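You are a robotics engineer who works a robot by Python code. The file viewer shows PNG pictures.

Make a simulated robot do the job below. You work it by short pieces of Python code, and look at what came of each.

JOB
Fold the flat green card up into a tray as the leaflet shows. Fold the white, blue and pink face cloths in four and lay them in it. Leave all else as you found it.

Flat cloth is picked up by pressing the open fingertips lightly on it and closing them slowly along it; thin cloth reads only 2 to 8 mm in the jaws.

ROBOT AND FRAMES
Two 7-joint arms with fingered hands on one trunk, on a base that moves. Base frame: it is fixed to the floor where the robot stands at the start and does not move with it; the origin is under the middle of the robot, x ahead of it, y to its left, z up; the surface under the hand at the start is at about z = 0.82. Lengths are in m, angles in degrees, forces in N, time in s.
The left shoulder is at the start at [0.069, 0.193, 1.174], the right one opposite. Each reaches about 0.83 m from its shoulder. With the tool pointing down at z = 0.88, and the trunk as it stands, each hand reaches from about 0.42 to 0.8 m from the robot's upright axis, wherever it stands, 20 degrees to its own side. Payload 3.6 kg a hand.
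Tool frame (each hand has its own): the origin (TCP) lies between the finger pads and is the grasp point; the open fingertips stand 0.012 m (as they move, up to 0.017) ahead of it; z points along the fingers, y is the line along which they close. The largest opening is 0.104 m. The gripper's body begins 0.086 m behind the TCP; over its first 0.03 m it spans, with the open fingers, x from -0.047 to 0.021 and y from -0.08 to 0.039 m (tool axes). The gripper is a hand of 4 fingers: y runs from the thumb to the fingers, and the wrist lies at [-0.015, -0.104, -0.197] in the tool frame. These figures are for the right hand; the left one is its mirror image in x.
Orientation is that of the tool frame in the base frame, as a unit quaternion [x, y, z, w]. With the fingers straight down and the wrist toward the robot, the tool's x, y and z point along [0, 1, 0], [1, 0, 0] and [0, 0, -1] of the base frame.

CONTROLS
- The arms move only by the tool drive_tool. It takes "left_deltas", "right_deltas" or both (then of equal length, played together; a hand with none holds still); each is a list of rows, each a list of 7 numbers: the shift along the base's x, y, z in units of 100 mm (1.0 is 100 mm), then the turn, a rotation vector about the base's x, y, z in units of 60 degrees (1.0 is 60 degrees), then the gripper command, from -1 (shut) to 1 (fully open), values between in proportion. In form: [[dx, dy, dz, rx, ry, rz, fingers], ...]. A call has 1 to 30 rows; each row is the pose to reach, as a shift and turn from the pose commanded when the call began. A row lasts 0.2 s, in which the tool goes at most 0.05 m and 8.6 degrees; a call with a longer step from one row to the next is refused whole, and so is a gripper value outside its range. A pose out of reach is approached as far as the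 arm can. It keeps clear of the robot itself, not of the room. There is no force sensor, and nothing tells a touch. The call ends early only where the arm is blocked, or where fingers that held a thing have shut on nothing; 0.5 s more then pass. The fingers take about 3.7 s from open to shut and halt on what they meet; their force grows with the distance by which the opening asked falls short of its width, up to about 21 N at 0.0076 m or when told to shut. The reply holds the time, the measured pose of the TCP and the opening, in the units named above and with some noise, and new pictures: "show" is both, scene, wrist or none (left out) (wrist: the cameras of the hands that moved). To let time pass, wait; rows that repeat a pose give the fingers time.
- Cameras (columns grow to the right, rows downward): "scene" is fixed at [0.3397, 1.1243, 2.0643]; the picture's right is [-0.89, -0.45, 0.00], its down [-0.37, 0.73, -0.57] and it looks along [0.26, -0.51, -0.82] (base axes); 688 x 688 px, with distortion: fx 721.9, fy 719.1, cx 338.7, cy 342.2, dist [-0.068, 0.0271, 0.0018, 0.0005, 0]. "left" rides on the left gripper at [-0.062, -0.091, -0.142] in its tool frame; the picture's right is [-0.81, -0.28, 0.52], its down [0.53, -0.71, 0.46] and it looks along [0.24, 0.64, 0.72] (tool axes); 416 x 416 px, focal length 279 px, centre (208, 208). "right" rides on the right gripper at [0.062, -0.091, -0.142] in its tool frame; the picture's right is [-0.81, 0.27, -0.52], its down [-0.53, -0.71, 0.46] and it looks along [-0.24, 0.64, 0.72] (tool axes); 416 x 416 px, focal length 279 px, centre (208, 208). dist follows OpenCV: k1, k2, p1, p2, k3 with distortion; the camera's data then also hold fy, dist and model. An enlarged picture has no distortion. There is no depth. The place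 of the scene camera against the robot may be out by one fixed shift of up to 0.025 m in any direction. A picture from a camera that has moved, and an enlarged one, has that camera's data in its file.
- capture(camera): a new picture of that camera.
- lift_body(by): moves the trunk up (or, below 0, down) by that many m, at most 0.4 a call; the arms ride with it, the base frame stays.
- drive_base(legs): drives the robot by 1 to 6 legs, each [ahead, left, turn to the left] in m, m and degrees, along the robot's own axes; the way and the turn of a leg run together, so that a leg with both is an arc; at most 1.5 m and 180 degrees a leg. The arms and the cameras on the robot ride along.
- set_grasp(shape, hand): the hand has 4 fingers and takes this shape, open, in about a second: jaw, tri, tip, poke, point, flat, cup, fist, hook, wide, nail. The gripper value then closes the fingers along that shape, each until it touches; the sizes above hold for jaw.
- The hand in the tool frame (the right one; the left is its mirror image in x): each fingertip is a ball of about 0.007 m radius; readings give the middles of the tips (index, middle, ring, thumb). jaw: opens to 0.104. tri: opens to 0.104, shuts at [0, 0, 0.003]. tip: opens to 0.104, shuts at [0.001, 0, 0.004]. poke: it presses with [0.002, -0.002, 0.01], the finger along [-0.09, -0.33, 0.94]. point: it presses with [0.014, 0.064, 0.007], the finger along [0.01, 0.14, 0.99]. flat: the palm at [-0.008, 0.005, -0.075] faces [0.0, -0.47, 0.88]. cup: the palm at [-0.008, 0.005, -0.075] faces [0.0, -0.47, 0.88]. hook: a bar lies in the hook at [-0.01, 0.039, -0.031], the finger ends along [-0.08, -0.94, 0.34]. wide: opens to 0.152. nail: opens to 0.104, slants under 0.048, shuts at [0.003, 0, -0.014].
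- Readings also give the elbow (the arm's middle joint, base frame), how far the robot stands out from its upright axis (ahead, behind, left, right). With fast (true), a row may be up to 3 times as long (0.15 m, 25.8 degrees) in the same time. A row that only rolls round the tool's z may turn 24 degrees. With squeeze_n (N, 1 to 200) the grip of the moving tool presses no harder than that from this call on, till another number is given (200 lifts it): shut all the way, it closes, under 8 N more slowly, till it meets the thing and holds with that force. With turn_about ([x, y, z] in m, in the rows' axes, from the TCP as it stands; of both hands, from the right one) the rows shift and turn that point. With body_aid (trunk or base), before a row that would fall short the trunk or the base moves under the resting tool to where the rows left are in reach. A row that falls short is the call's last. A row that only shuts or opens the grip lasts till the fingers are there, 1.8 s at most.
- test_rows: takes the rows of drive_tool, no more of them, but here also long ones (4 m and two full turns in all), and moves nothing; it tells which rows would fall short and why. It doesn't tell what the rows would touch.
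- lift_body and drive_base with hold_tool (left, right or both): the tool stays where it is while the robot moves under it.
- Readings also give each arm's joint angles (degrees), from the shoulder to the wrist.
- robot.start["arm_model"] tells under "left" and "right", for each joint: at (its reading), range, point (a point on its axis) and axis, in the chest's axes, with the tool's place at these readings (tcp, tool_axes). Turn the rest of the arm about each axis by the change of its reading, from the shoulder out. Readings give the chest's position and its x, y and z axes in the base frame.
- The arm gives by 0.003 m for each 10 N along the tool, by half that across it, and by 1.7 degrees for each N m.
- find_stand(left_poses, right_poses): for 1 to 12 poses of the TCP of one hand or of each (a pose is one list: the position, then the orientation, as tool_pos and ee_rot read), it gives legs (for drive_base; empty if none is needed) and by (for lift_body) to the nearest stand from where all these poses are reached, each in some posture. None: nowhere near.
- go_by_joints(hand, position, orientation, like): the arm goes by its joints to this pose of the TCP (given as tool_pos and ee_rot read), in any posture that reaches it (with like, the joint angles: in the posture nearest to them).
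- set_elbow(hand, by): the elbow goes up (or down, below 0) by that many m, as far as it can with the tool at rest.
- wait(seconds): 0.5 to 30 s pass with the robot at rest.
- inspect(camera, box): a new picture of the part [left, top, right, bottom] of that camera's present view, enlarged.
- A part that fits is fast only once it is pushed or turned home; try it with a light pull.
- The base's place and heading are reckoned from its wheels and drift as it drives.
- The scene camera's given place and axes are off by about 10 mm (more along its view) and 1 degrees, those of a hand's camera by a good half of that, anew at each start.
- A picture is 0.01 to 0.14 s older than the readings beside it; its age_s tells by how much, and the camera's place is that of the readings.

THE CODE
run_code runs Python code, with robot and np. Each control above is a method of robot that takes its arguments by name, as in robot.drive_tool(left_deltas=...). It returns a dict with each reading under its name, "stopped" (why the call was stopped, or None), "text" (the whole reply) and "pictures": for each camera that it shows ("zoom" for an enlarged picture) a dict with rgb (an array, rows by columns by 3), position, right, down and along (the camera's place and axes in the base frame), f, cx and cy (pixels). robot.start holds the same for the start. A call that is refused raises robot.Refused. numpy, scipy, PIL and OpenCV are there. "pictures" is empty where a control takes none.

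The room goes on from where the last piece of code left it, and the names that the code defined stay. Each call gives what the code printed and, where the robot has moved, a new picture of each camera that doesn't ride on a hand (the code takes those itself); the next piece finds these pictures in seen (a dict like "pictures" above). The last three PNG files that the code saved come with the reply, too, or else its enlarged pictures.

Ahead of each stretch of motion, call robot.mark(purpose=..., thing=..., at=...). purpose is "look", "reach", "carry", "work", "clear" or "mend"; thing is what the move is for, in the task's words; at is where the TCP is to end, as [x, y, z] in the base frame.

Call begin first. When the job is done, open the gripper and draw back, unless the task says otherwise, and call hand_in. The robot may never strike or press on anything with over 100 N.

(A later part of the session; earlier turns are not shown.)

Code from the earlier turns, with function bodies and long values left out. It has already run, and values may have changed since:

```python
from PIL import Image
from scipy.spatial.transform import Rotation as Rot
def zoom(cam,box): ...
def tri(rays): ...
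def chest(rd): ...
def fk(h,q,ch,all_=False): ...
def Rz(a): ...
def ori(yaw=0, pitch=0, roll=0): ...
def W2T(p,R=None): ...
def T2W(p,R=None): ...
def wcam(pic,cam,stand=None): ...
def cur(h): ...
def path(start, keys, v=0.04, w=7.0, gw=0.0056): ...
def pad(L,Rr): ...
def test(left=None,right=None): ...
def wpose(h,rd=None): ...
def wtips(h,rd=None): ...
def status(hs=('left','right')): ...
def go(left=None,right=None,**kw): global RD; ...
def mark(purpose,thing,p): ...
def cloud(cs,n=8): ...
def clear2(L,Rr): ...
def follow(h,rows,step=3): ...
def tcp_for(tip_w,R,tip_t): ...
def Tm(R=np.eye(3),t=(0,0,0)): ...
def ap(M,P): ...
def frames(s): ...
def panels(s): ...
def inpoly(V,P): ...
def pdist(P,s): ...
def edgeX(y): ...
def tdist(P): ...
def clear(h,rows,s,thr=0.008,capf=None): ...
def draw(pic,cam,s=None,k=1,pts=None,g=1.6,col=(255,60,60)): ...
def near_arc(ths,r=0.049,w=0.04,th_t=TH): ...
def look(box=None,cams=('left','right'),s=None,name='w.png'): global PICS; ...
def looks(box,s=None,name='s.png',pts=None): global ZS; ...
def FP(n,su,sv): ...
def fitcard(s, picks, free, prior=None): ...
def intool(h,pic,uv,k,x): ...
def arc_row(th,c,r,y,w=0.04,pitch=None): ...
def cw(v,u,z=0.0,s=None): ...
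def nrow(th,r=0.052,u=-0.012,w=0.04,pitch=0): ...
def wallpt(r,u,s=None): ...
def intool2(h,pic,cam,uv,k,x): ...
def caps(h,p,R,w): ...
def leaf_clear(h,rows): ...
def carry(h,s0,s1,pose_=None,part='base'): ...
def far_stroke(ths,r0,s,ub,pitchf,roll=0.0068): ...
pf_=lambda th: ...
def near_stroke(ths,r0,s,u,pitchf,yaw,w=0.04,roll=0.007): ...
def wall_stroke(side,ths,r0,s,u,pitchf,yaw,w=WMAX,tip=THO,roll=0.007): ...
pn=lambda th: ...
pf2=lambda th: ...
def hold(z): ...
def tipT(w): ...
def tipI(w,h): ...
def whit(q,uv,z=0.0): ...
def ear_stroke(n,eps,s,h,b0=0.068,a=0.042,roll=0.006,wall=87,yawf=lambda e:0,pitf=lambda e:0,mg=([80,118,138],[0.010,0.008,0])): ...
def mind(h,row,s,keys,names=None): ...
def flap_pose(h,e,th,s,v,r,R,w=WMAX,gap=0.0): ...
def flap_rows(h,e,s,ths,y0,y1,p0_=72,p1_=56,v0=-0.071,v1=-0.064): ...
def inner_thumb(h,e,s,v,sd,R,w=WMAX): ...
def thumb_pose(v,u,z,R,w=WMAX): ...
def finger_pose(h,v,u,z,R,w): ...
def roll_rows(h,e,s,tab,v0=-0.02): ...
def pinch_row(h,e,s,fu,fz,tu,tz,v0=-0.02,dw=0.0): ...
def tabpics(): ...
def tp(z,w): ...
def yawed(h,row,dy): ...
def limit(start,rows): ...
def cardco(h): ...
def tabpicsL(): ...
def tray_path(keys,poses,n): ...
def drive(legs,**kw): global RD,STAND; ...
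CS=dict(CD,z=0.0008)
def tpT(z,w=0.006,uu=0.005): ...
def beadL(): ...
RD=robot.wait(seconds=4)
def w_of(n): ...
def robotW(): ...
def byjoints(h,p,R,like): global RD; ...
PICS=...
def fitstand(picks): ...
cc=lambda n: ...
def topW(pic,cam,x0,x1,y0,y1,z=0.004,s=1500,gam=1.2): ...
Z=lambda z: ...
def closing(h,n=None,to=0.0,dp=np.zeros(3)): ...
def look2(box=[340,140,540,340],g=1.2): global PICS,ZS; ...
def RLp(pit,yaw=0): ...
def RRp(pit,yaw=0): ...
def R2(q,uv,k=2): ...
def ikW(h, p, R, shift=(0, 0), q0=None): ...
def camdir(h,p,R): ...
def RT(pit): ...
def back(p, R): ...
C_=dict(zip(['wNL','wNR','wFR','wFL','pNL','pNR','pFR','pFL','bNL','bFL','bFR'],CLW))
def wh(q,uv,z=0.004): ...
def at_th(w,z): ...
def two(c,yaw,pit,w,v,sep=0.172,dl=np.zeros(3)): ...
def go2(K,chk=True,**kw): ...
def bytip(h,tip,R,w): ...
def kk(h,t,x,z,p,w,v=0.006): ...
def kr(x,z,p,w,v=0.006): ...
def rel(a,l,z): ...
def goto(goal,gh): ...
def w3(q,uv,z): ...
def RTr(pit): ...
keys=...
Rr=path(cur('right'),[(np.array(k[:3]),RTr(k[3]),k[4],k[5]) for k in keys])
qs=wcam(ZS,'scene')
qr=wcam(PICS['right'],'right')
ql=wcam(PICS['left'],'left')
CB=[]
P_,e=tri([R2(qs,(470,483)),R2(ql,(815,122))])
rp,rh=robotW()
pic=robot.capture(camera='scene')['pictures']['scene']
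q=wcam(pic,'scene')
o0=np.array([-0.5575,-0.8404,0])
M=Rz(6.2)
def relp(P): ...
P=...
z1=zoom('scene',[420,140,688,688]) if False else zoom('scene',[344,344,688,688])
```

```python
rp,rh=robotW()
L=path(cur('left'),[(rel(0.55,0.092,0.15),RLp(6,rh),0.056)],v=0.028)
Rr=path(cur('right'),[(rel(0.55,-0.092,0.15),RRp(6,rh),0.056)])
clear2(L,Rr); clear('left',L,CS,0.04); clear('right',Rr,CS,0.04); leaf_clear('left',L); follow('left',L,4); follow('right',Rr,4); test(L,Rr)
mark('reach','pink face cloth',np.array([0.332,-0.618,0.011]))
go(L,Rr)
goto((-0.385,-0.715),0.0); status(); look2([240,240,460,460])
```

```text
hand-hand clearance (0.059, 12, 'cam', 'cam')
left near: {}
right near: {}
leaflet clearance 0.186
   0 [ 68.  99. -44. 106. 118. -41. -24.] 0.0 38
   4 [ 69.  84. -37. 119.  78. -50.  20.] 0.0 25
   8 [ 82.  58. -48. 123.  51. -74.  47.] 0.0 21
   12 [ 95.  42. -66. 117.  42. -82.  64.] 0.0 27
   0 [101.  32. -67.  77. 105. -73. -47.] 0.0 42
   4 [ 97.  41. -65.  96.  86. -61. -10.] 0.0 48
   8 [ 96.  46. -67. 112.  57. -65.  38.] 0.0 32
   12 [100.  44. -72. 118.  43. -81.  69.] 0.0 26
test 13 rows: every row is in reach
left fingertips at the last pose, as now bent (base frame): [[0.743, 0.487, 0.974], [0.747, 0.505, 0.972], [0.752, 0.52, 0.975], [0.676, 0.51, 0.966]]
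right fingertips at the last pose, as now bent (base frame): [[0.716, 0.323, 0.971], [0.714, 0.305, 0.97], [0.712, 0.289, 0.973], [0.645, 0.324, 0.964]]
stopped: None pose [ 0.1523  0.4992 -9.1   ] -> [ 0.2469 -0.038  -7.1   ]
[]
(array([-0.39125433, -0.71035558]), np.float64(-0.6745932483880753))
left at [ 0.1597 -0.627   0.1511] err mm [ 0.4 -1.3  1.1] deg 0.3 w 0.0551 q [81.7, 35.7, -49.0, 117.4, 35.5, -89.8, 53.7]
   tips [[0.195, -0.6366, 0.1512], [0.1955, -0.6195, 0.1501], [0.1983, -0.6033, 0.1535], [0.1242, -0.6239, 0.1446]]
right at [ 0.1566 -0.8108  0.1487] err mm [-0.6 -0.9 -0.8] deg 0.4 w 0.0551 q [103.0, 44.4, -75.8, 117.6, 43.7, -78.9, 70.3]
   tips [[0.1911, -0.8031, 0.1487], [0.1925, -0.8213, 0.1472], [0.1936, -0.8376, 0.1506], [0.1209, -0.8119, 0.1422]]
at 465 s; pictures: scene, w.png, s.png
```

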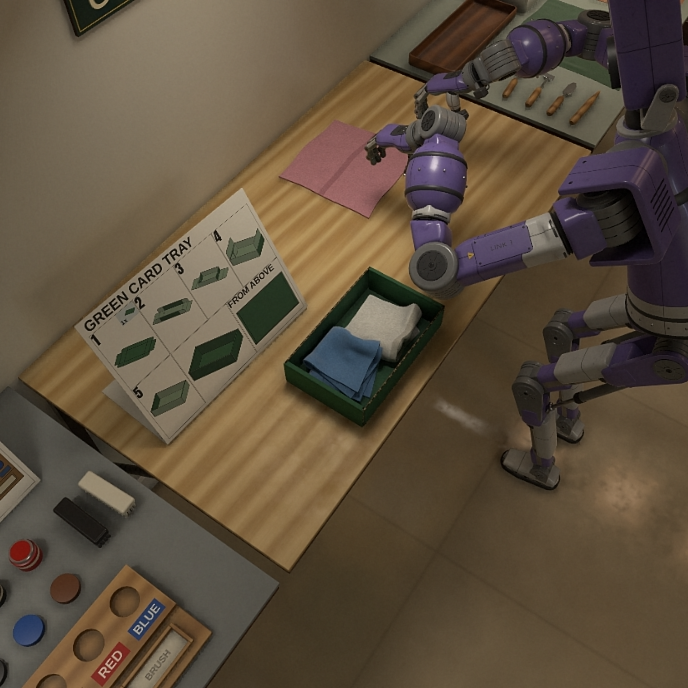

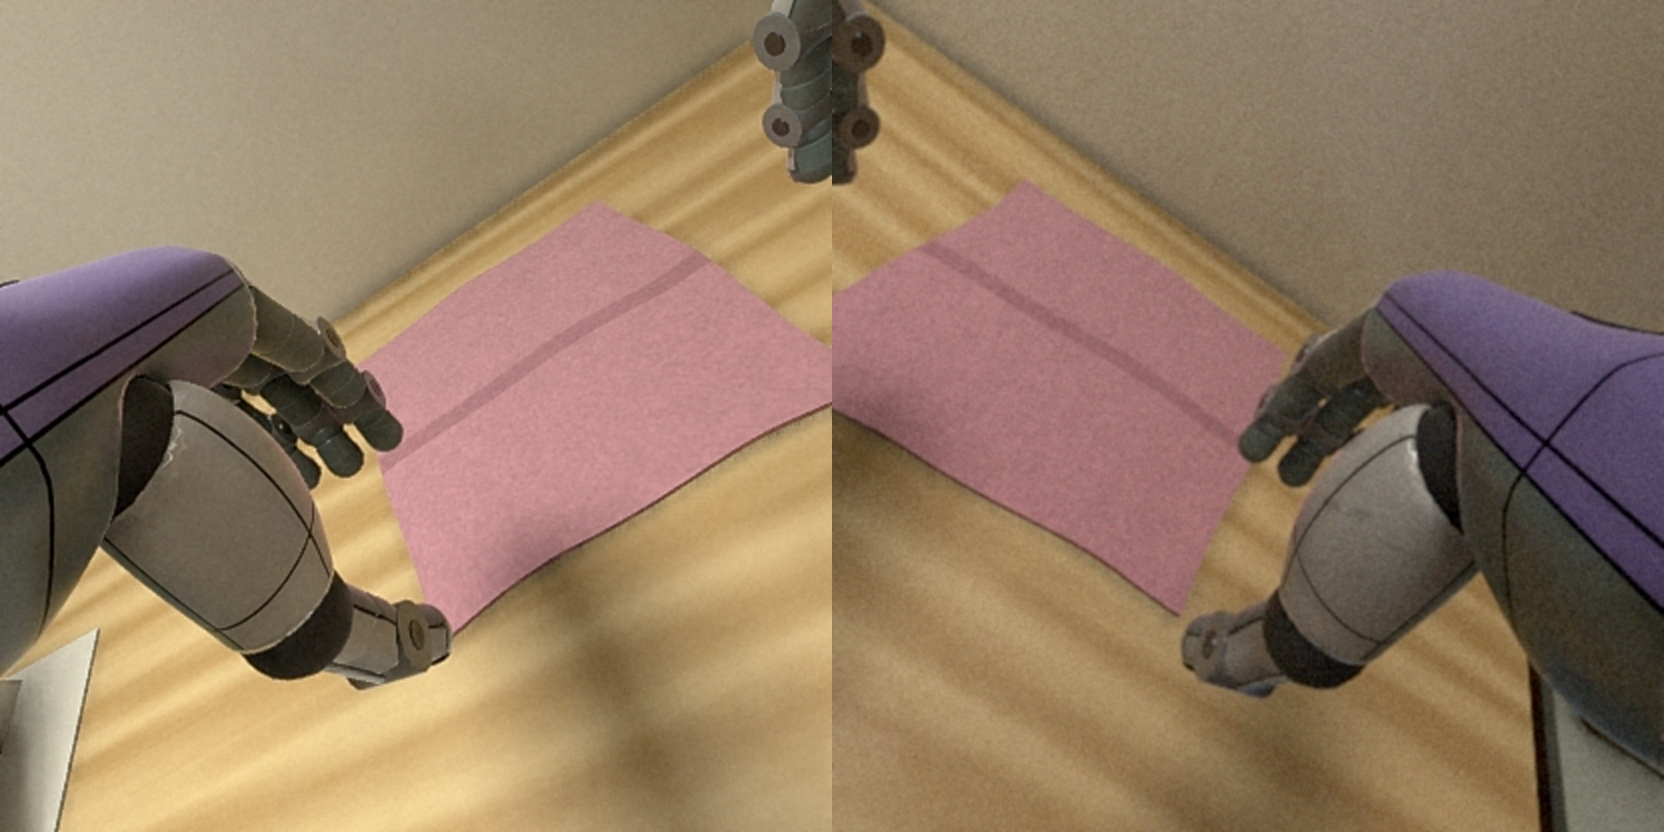

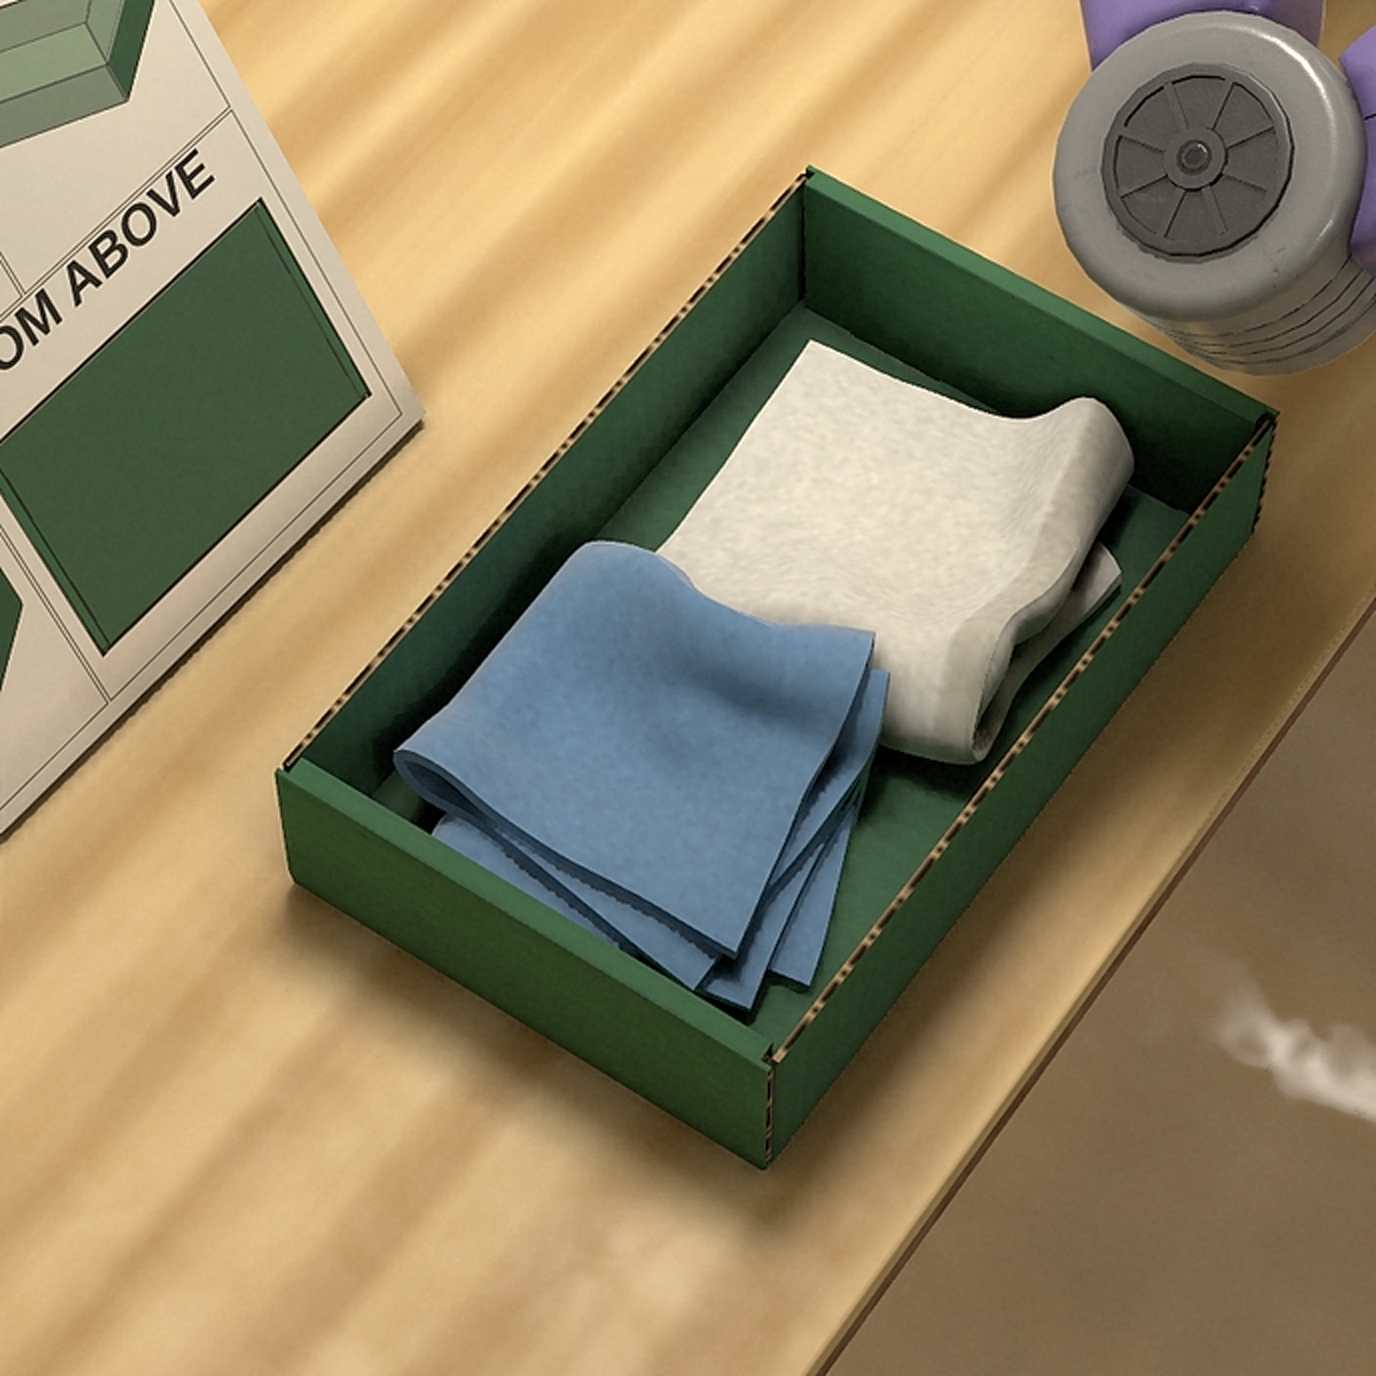

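```python
fitstand([(PICS['left'],'left',2,[((595,200),C_['pFR'])]),(PICS['right'],'right',2,[((193,179),C_['pFL']),((349,613),C_['pNR'])])])
print(robotW()); status()
ql=wcam(PICS['left'],'left'); qr=wcam(PICS['right'],'right')
a=topW(PICS['left'],'left',0.16,0.50,-0.88,-0.53,s=2000); b=topW(PICS['right'],'right',0.16,0.50,-0.88,-0.53,s=2000)
Image.fromarray(np.hstack([a,b])).save('t.png')
def elbow(h,q):
    p,Rt,pts,axs=fk(h,np.array(q,float),chest(RD),True); return T2W(pts[3],np.eye(3))[0].round(3)
print(elbow('left',RD['left_joint angles']),T2W(np.array(RD['left_elbow']),np.eye(3))[0].round(3))
for X in(0.20,0.17):
  for q0 in([42,47,-48,126,-16,-56,70],[54,39,-62,121,-20,-66,75]):
    q,e,m=ikW('left',(X,-0.618,0.021),RLp(30),(0,0),q0); print(X,q,e,m,elbow('left',q))
```

```text
[0.00243372 0.00292461 0.01170132] [[-1.2, -1.3], [0.2, 0.5], [-0.8, 0.5]]
(array([-0.38753846, -0.70583654]), np.float64(-0.8181230117173345))
left at [ 0.1636 -0.6238  0.1511] err mm [ 0.4 -1.3  1.1] deg 0.3 w 0.0551 q [81.7, 35.7, -49.0, 117.4, 35.5, -89.8, 53.7]
   tips [[0.1989, -0.6335, 0.1512], [0.1995, -0.6164, 0.1501], [0.2023, -0.6003, 0.1535], [0.1281, -0.6207, 0.1446]]
right at [ 0.1601 -0.8076  0.1487] err mm [-0.6 -0.9 -0.8] deg 0.4 w 0.0551 q [103.0, 44.4, -75.8, 117.6, 43.7, -78.9, 70.3]
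   tips [[0.1946, -0.8, 0.1487], [0.1959, -0.8182, 0.1472], [0.197, -0.8345, 0.1506], [0.1244, -0.8087, 0.1422]]
[-0.084 -0.352  0.211] [-0.084 -0.352  0.21 ]
0.2 [ 51.  33. -46. 109. -11. -53.  59.] 0.0 35 [-0.185 -0.363  0.109]
0.2 [ 55.  35. -51. 109. -11. -53.  64.] 0.0 35 [-0.172 -0.355  0.121]
0.17 [ 46.  34. -45. 115. -13. -55.  60.] 0.0 29 [-0.207 -0.357  0.102]
0.17 [ 50.  37. -50. 115. -14. -56.  65.] 0.0 29 [-0.194 -0.345  0.116]
at 465 s; pictures: t.png
```

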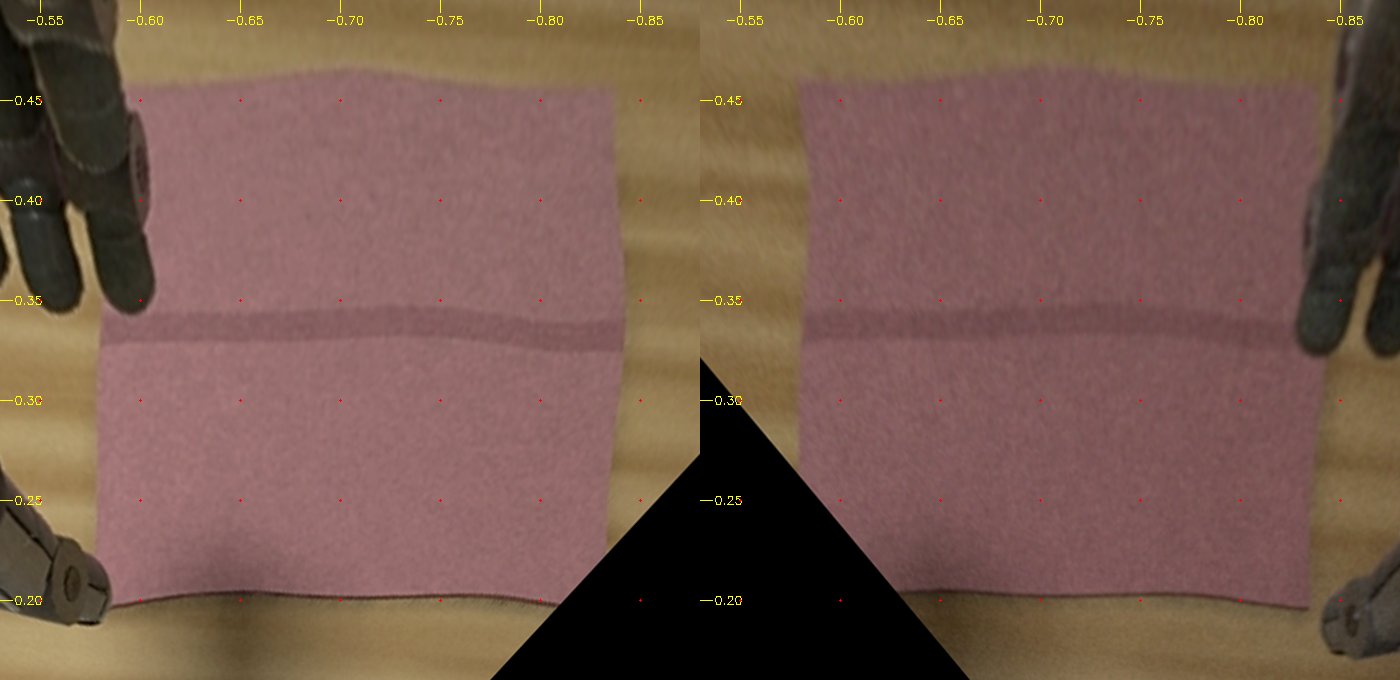

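```python
GLp=np.array([0.3335,-0.621,0]); GRp=np.array([0.3305,-0.798,0])
RLk=ori(-5,1.5,-4); RRk=ori(3,1.0,4)
L=path(cur('left'),[(GLp+np.array([-0.03,0,0.07]),RLk,0.056),(GLp+Z(0.033),RLk,0.056,0.025),(GLp+Z(0.018),RLk,0.056,0.009)])
Rr=path(cur('right'),[(GRp+np.array([-0.03,0,0.07]),RRk,0.056),(GRp+Z(0.033),RRk,0.056,0.025),(GRp+Z(0.018),RRk,0.056,0.009)])
clear2(L,Rr); test(L,Rr)
mark('reach','pink face cloth',GLp+Z(0.0105))
go(L,Rr); status(); look2([260,90,460,290])
```

```text
hand-hand clearance (0.05, 3, 'cam', 'cam')
test 8 rows: every row is in reach
left fingertips at the last pose, as now bent (base frame): [[1.005, -0.046, 0.839], [1.009, -0.029, 0.838], [1.013, -0.013, 0.841], [0.937, -0.026, 0.837]]
right fingertips at the last pose, as now bent (base frame): [[0.984, -0.204, 0.836], [0.984, -0.222, 0.835], [0.983, -0.238, 0.838], [0.913, -0.206, 0.836]]
left at [ 0.3335 -0.622   0.0203] err mm [ 0.  -1.   2.3] deg 0.5 w 0.0551 q [87.9, 14.3, -52.5, 53.9, 35.7, -56.8, 29.4]
   tips [[0.3689, -0.6312, 0.0177], [0.3691, -0.614, 0.0167], [0.3719, -0.5978, 0.0199], [0.2976, -0.6194, 0.0164]]
right at [ 0.3286 -0.7978  0.0175] err mm [-1.9  0.2 -0.5] deg 0.6 w 0.0551 q [98.3, 17.2, -78.2, 52.7, 51.2, -50.1, 40.3]
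   tips [[0.3629, -0.7898, 0.0144], [0.3643, -0.808, 0.0129], [0.3659, -0.8243, 0.0164], [0.2925, -0.7994, 0.0141]]
at 467 s; pictures: scene, w.png, s.png
```

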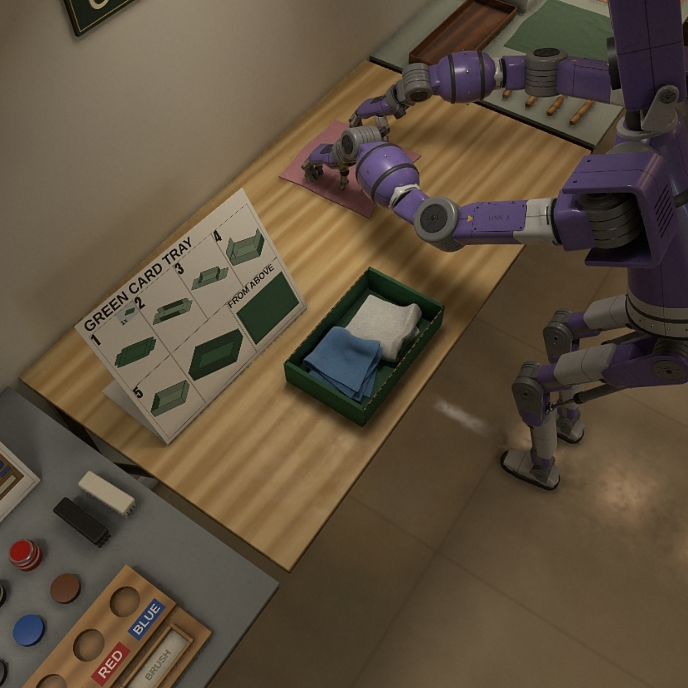

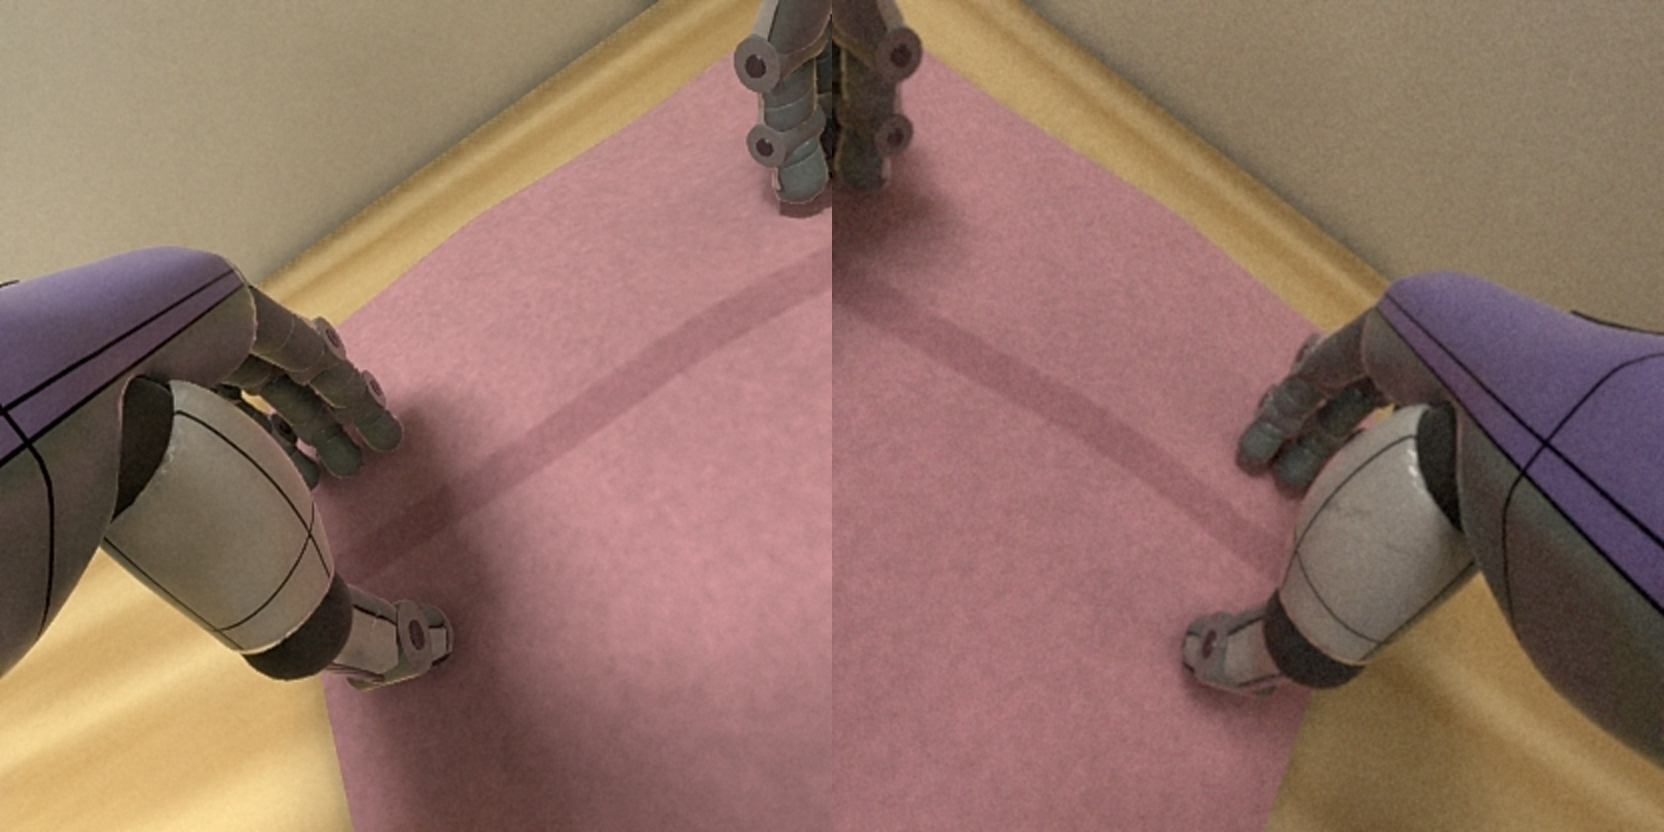

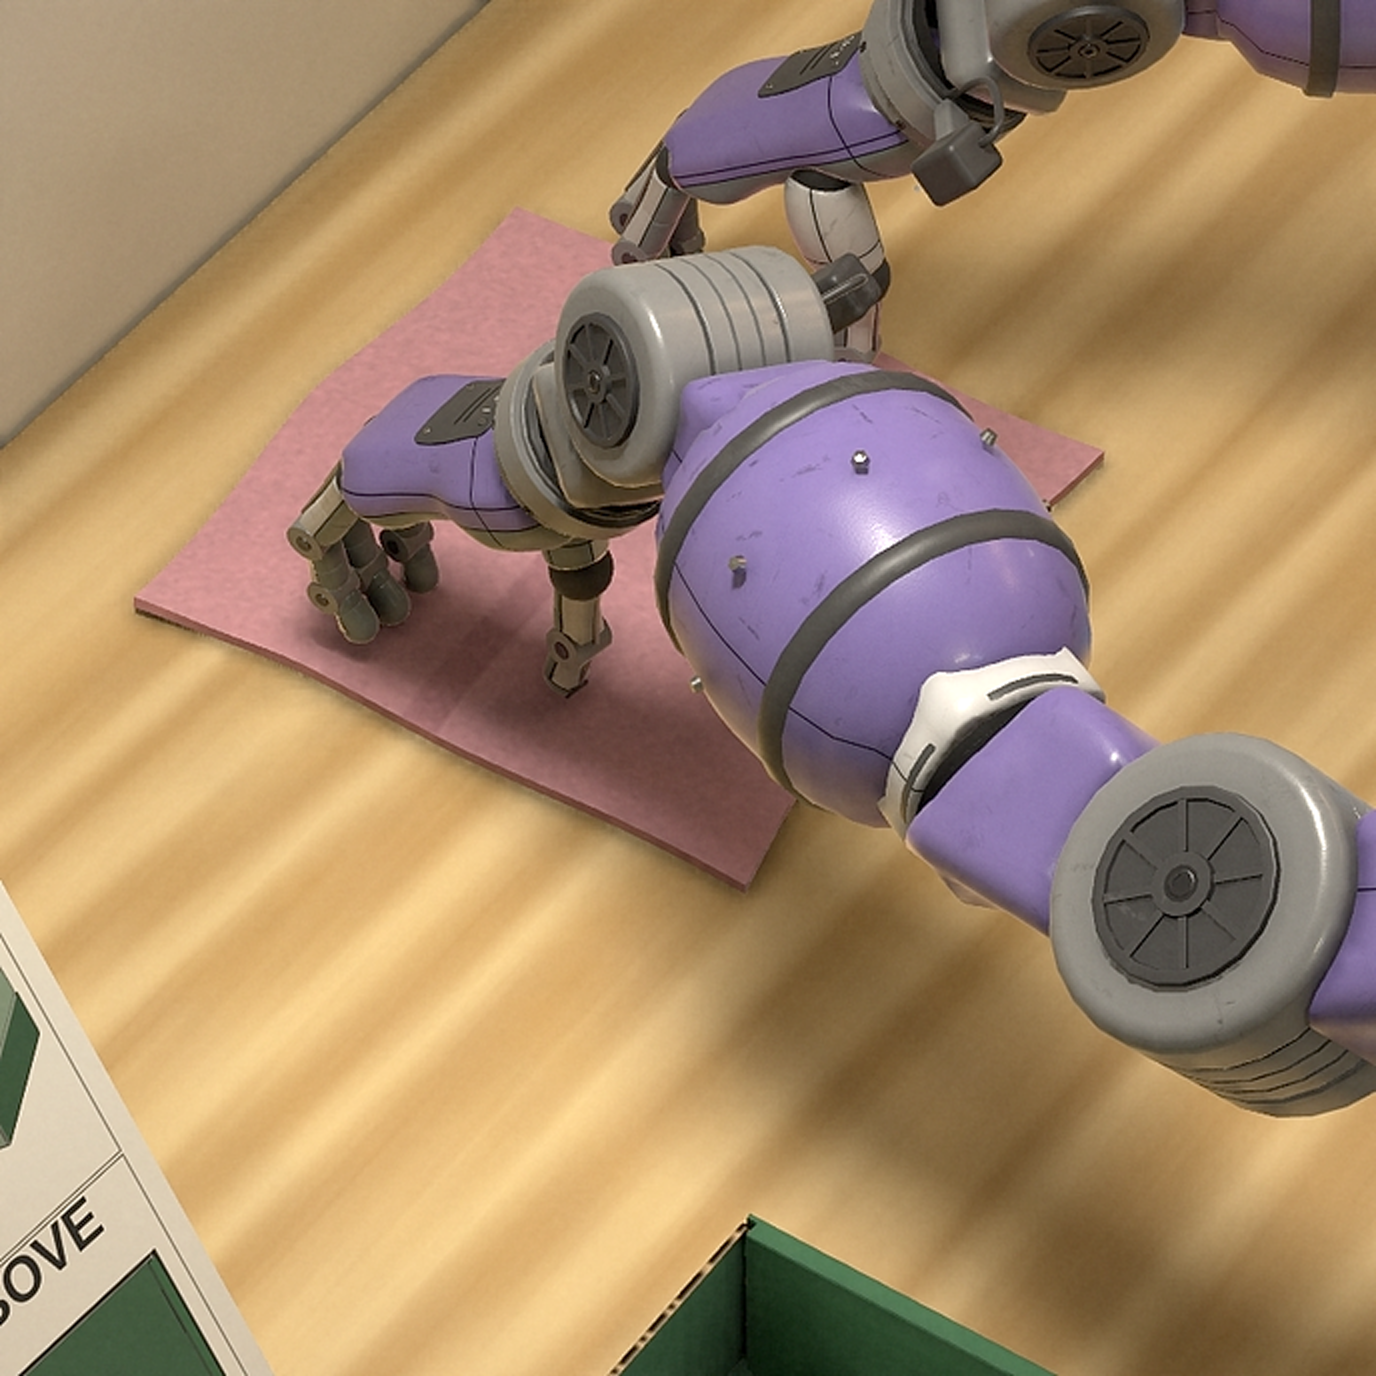

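```python
RLk=ori(-5,1.1,-4); RRk=ori(3,1.4,4); GRp=GRp+np.array([0.0015,0,0])
L=path(cur('left'),[(GLp+Z(0.0083),RLk,0.056,0.0034)]); Rr=path(cur('right'),[(GRp+Z(0.0117),RRk,0.056,0.0022)])
go(L,Rr); status()
mark('work','pink face cloth',GLp+Z(0.0105))
go(closing('left',to=0.03),closing('right',to=0.03),squeeze_n=12); status(); look2([260,90,460,290])
a=topW(PICS['left'],'left',0.16,0.50,-0.88,-0.53,s=1600); b=topW(PICS['right'],'right',0.16,0.50,-0.88,-0.53,s=1600); c=topW(ZS,'scene',0.16,0.50,-0.88,-0.53,s=1600)
Image.fromarray(np.hstack([a,b,c])).save('t.png')
```

```text
left at [ 0.3331 -0.6216  0.0127] err mm [-0.4 -0.6  4.4] deg 0.3 w 0.0554 q [87.8, 13.5, -52.4, 51.8, 36.0, -56.1, 28.5]
   tips [[0.3684, -0.6307, 0.0098], [0.369, -0.6138, 0.0085], [0.3715, -0.5974, 0.012], [0.2971, -0.6189, 0.0092]]
right at [ 0.3301 -0.7976  0.0132] err mm [-1.9  0.4  1.5] deg 0.3 w 0.0554 q [97.8, 16.9, -78.0, 51.6, 50.9, -48.9, 40.1]
   tips [[0.3644, -0.7895, 0.0105], [0.3656, -0.8055, 0.0102], [0.3674, -0.8239, 0.0122], [0.2937, -0.7984, 0.0099]]
left at [ 0.333  -0.6219  0.0116] err mm [-0.5 -0.9  3.3] deg 0.3 w 0.0257 q [87.7, 13.5, -52.5, 51.8, 36.0, -56.0, 28.6]
   tips [[0.3489, -0.63, 0.0095], [0.3546, -0.6132, 0.0084], [0.3535, -0.5958, 0.0103], [0.3218, -0.6215, 0.0112]]
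right at [ 0.3303 -0.7976  0.0124] err mm [-1.7  0.4  0.7] deg 0.3 w 0.0267 q [97.7, 16.9, -78.1, 51.7, 50.8, -48.8, 40.1]
   tips [[0.3477, -0.791, 0.01], [0.3523, -0.8076, 0.0093], [0.3498, -0.8245, 0.0106], [0.3165, -0.7966, 0.0113]]
at 471 s; pictures: scene, w.png, s.png, t.png
```

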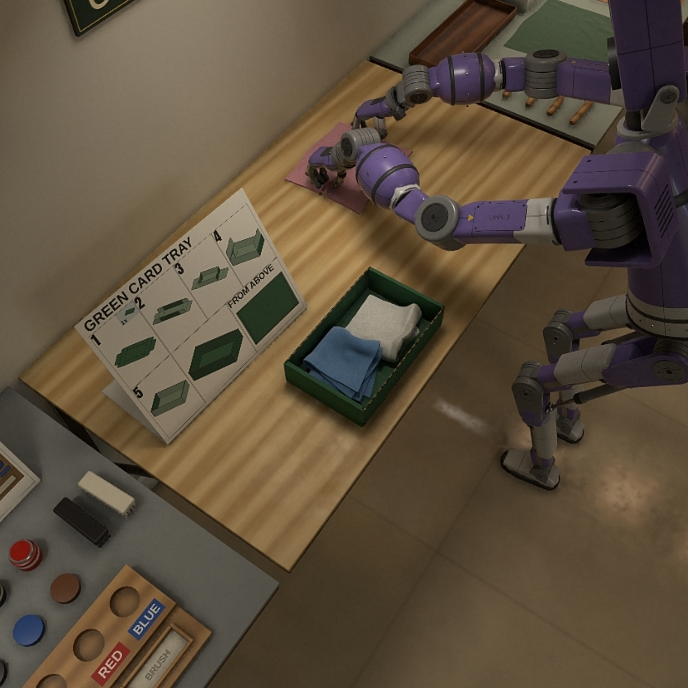

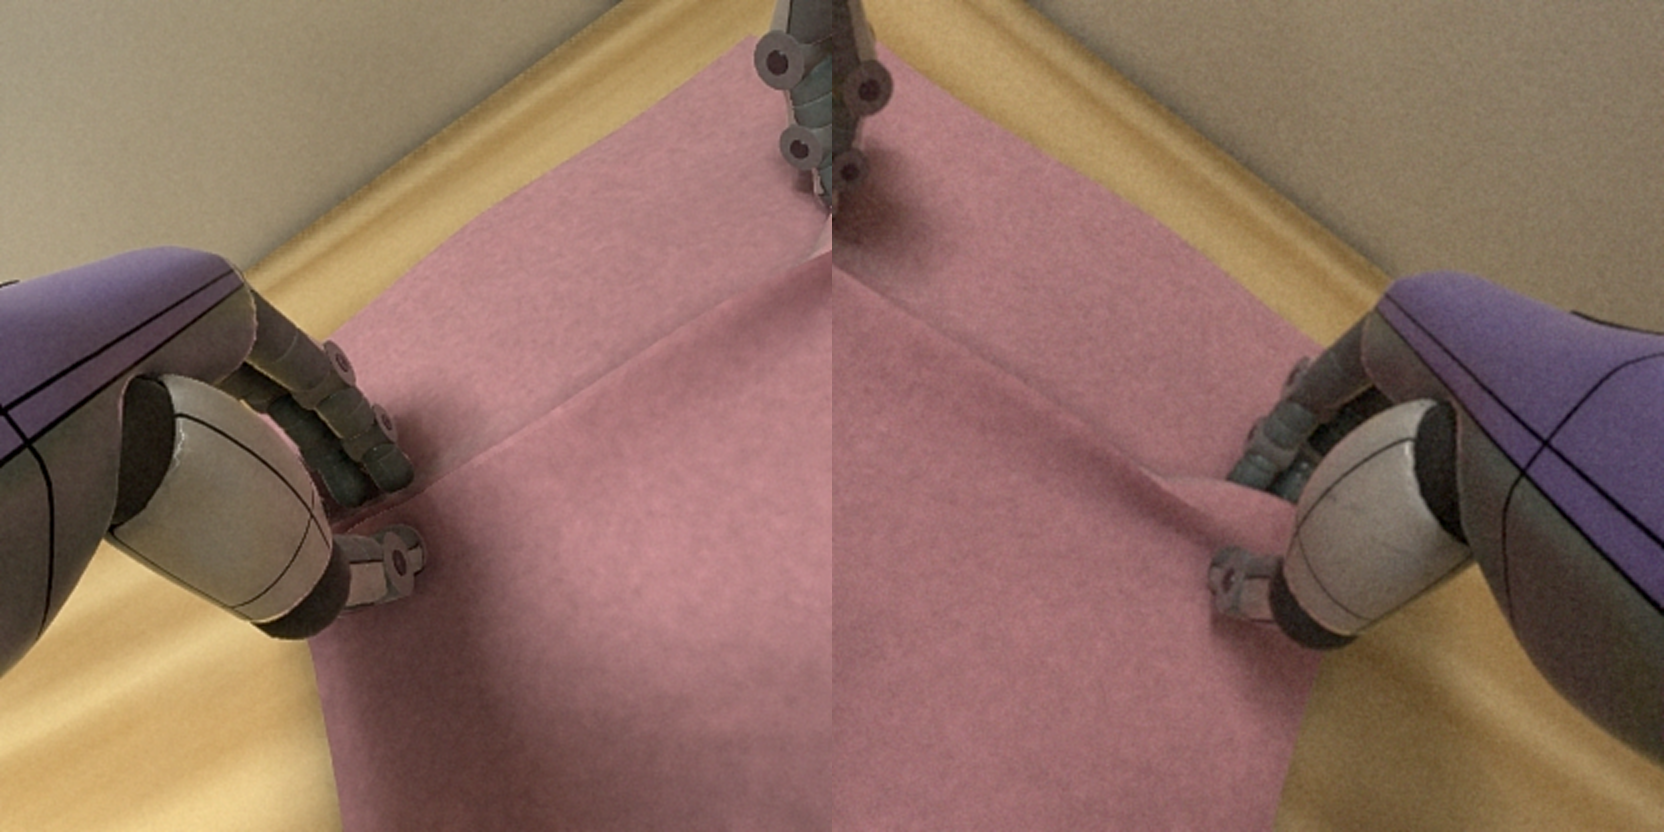

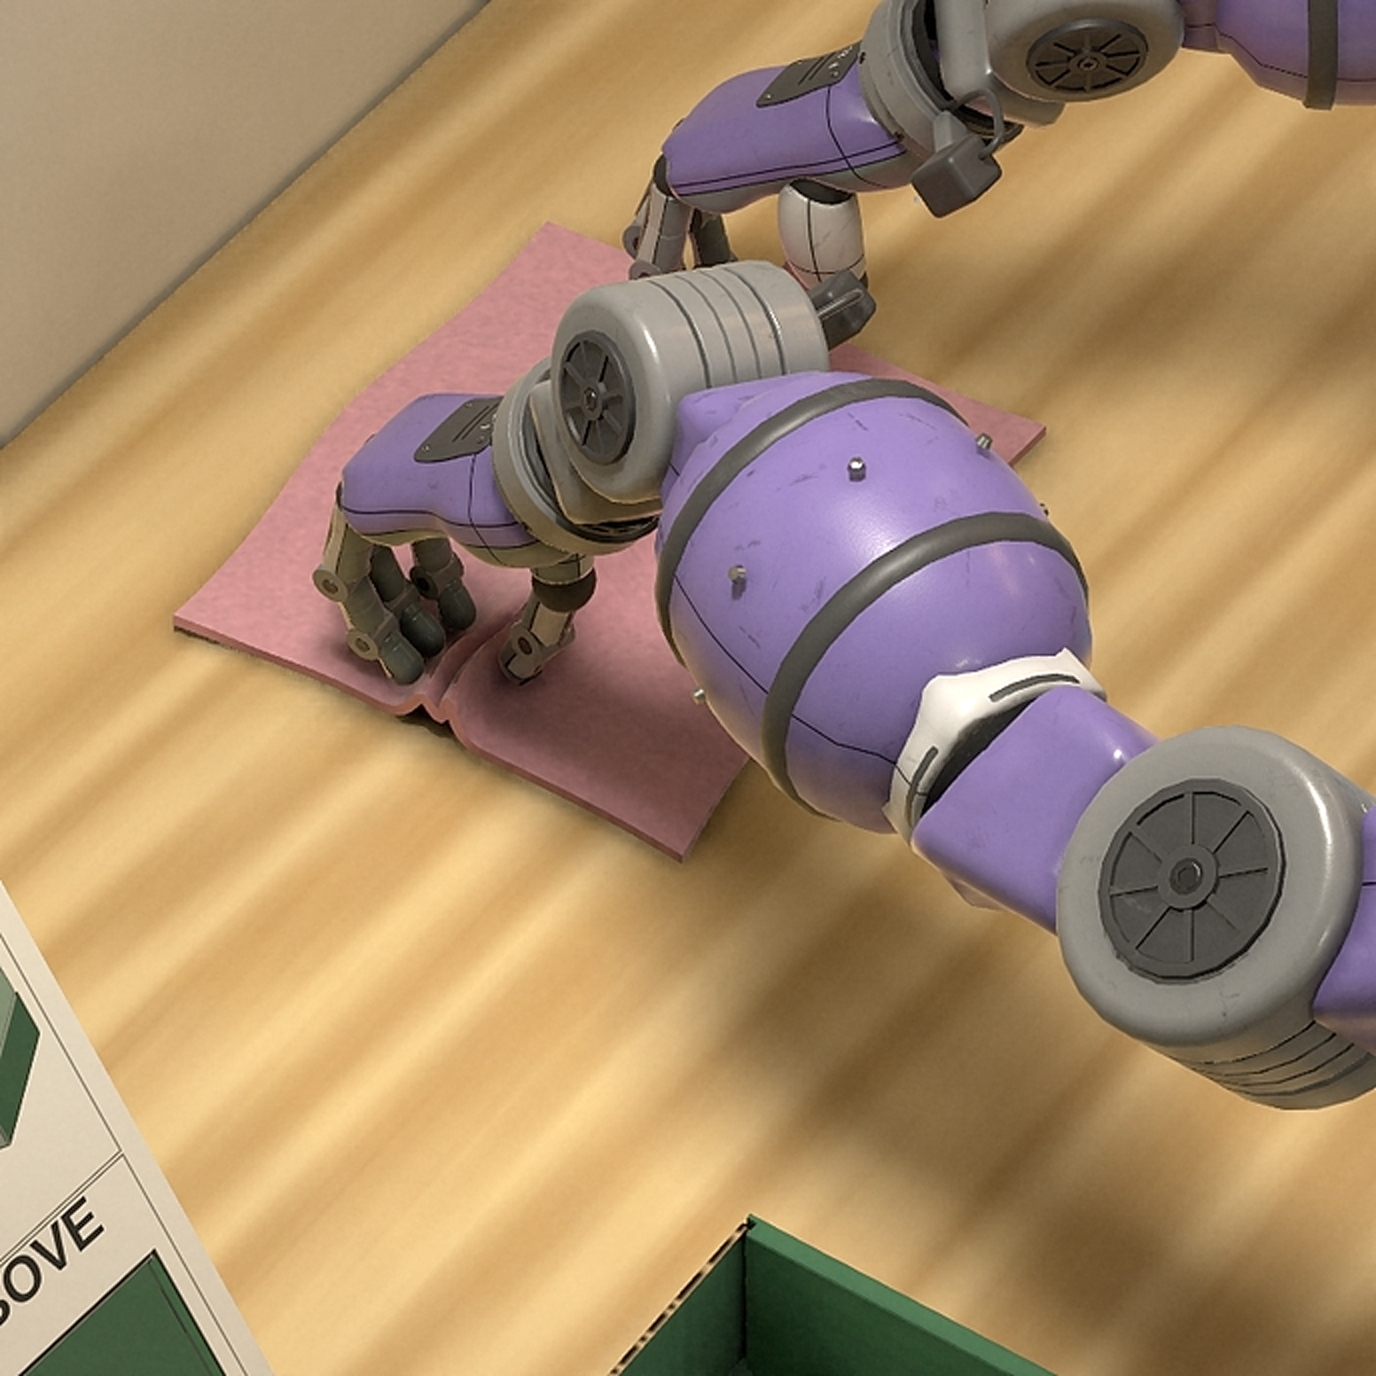

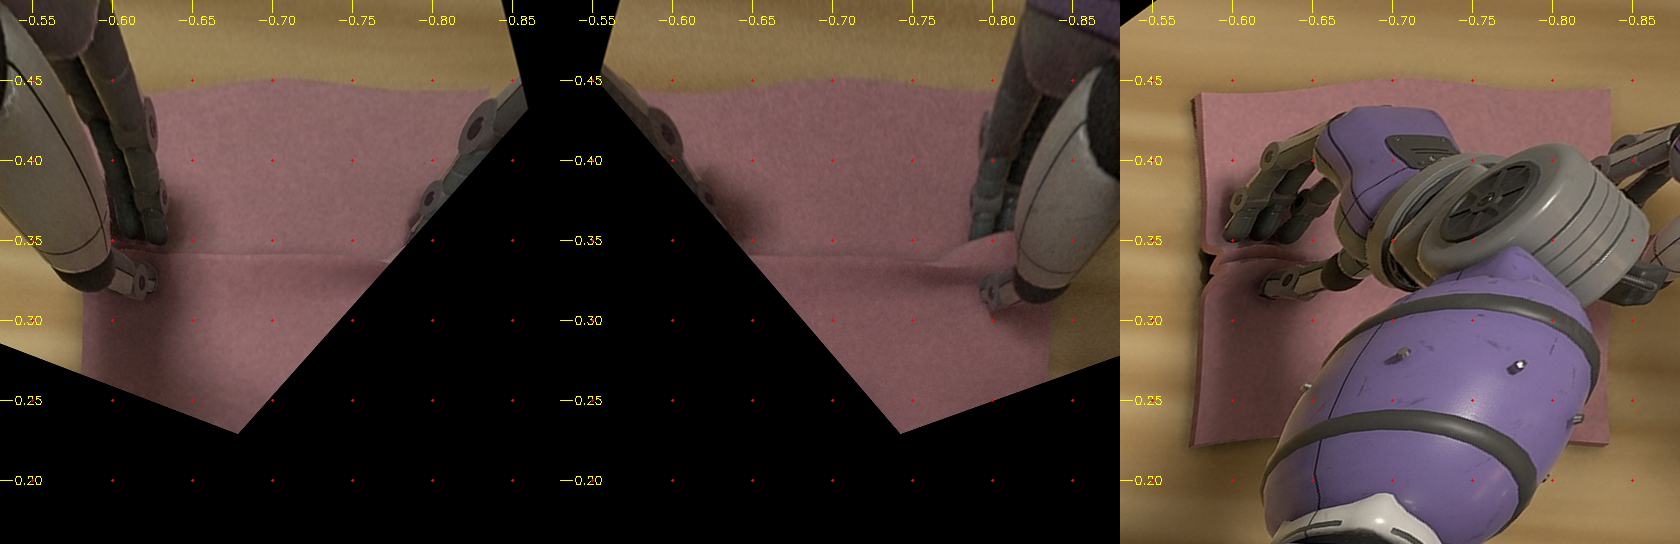

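```python
go(closing('left'),closing('right'),squeeze_n=12); status(); look2([260,90,460,290])
c=topW(ZS,'scene',0.16,0.50,-0.88,-0.53,s=1600); Image.fromarray(c).save('t.png')
ok=RD['left_width']>0.005 and RD['right_width']>0.005
if ok:
    mark('work','pink face cloth',np.array([0.33,-0.65,0.145]))
    go2([two((0.3325,-0.7095,0.055),0,3,0,0.012,0.177,np.array([0.002,0,-0.003])),two((0.332,-0.715,0.115),0,8,0,0.02,0.177,Z(-0.003)),two((0.33,-0.74,0.145),0,13,0,0.02,0.177,Z(-0.002))])
    status(); look2([260,60,460,260])
```

```text
left at [ 0.3332 -0.6222  0.012 ] err mm [-0.3 -1.2  3.7] deg 0.4 w 0.0152 q [87.7, 13.5, -52.5, 51.9, 36.0, -56.0, 28.6]
   tips [[0.3442, -0.6305, 0.01], [0.3482, -0.6127, 0.0084], [0.3471, -0.595, 0.0101], [0.3261, -0.6226, 0.0109]]
right at [ 0.3303 -0.7975  0.0123] err mm [-1.7  0.5  0.6] deg 0.3 w 0.0149 q [97.7, 16.9, -78.1, 51.7, 50.8, -48.8, 40.1]
   tips [[0.3434, -0.791, 0.0098], [0.3458, -0.8074, 0.0086], [0.3443, -0.8253, 0.01], [0.3239, -0.7974, 0.0111]]
hand-hand clearance (0.05, 0, 'cam', 'cam')
test 9 rows: every row is in reach
left fingertips at the last pose, as now bent (base frame): [[0.976, -0.072, 0.967], [0.982, -0.055, 0.966], [0.982, -0.038, 0.967], [0.959, -0.063, 0.964]]
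right fingertips at the last pose, as now bent (base frame): [[0.959, -0.233, 0.967], [0.96, -0.25, 0.966], [0.955, -0.267, 0.967], [0.94, -0.237, 0.964]]
left at [ 0.3295 -0.6523  0.1449] err mm [-0.5 -0.8  1.9] deg 0.3 w 0.0099 q [91.5, 18.6, -51.5, 75.2, 29.0, -66.5, 40.1]
   tips [[0.3424, -0.659, 0.1449], [0.3451, -0.6424, 0.1431], [0.3399, -0.6252, 0.1448], [0.3232, -0.653, 0.1428]]
right at [ 0.3288 -0.8283  0.1451] err mm [-1.2  0.2  0.1] deg 0.4 w 0.0106 q [104.8, 31.1, -75.1, 76.6, 44.7, -56.0, 49.3]
   tips [[0.3408, -0.8214, 0.1441], [0.343, -0.8387, 0.1439], [0.3388, -0.8556, 0.1454], [0.3229, -0.8287, 0.1431]]
at 477 s; pictures: scene, t.png, w.png, s.png
```

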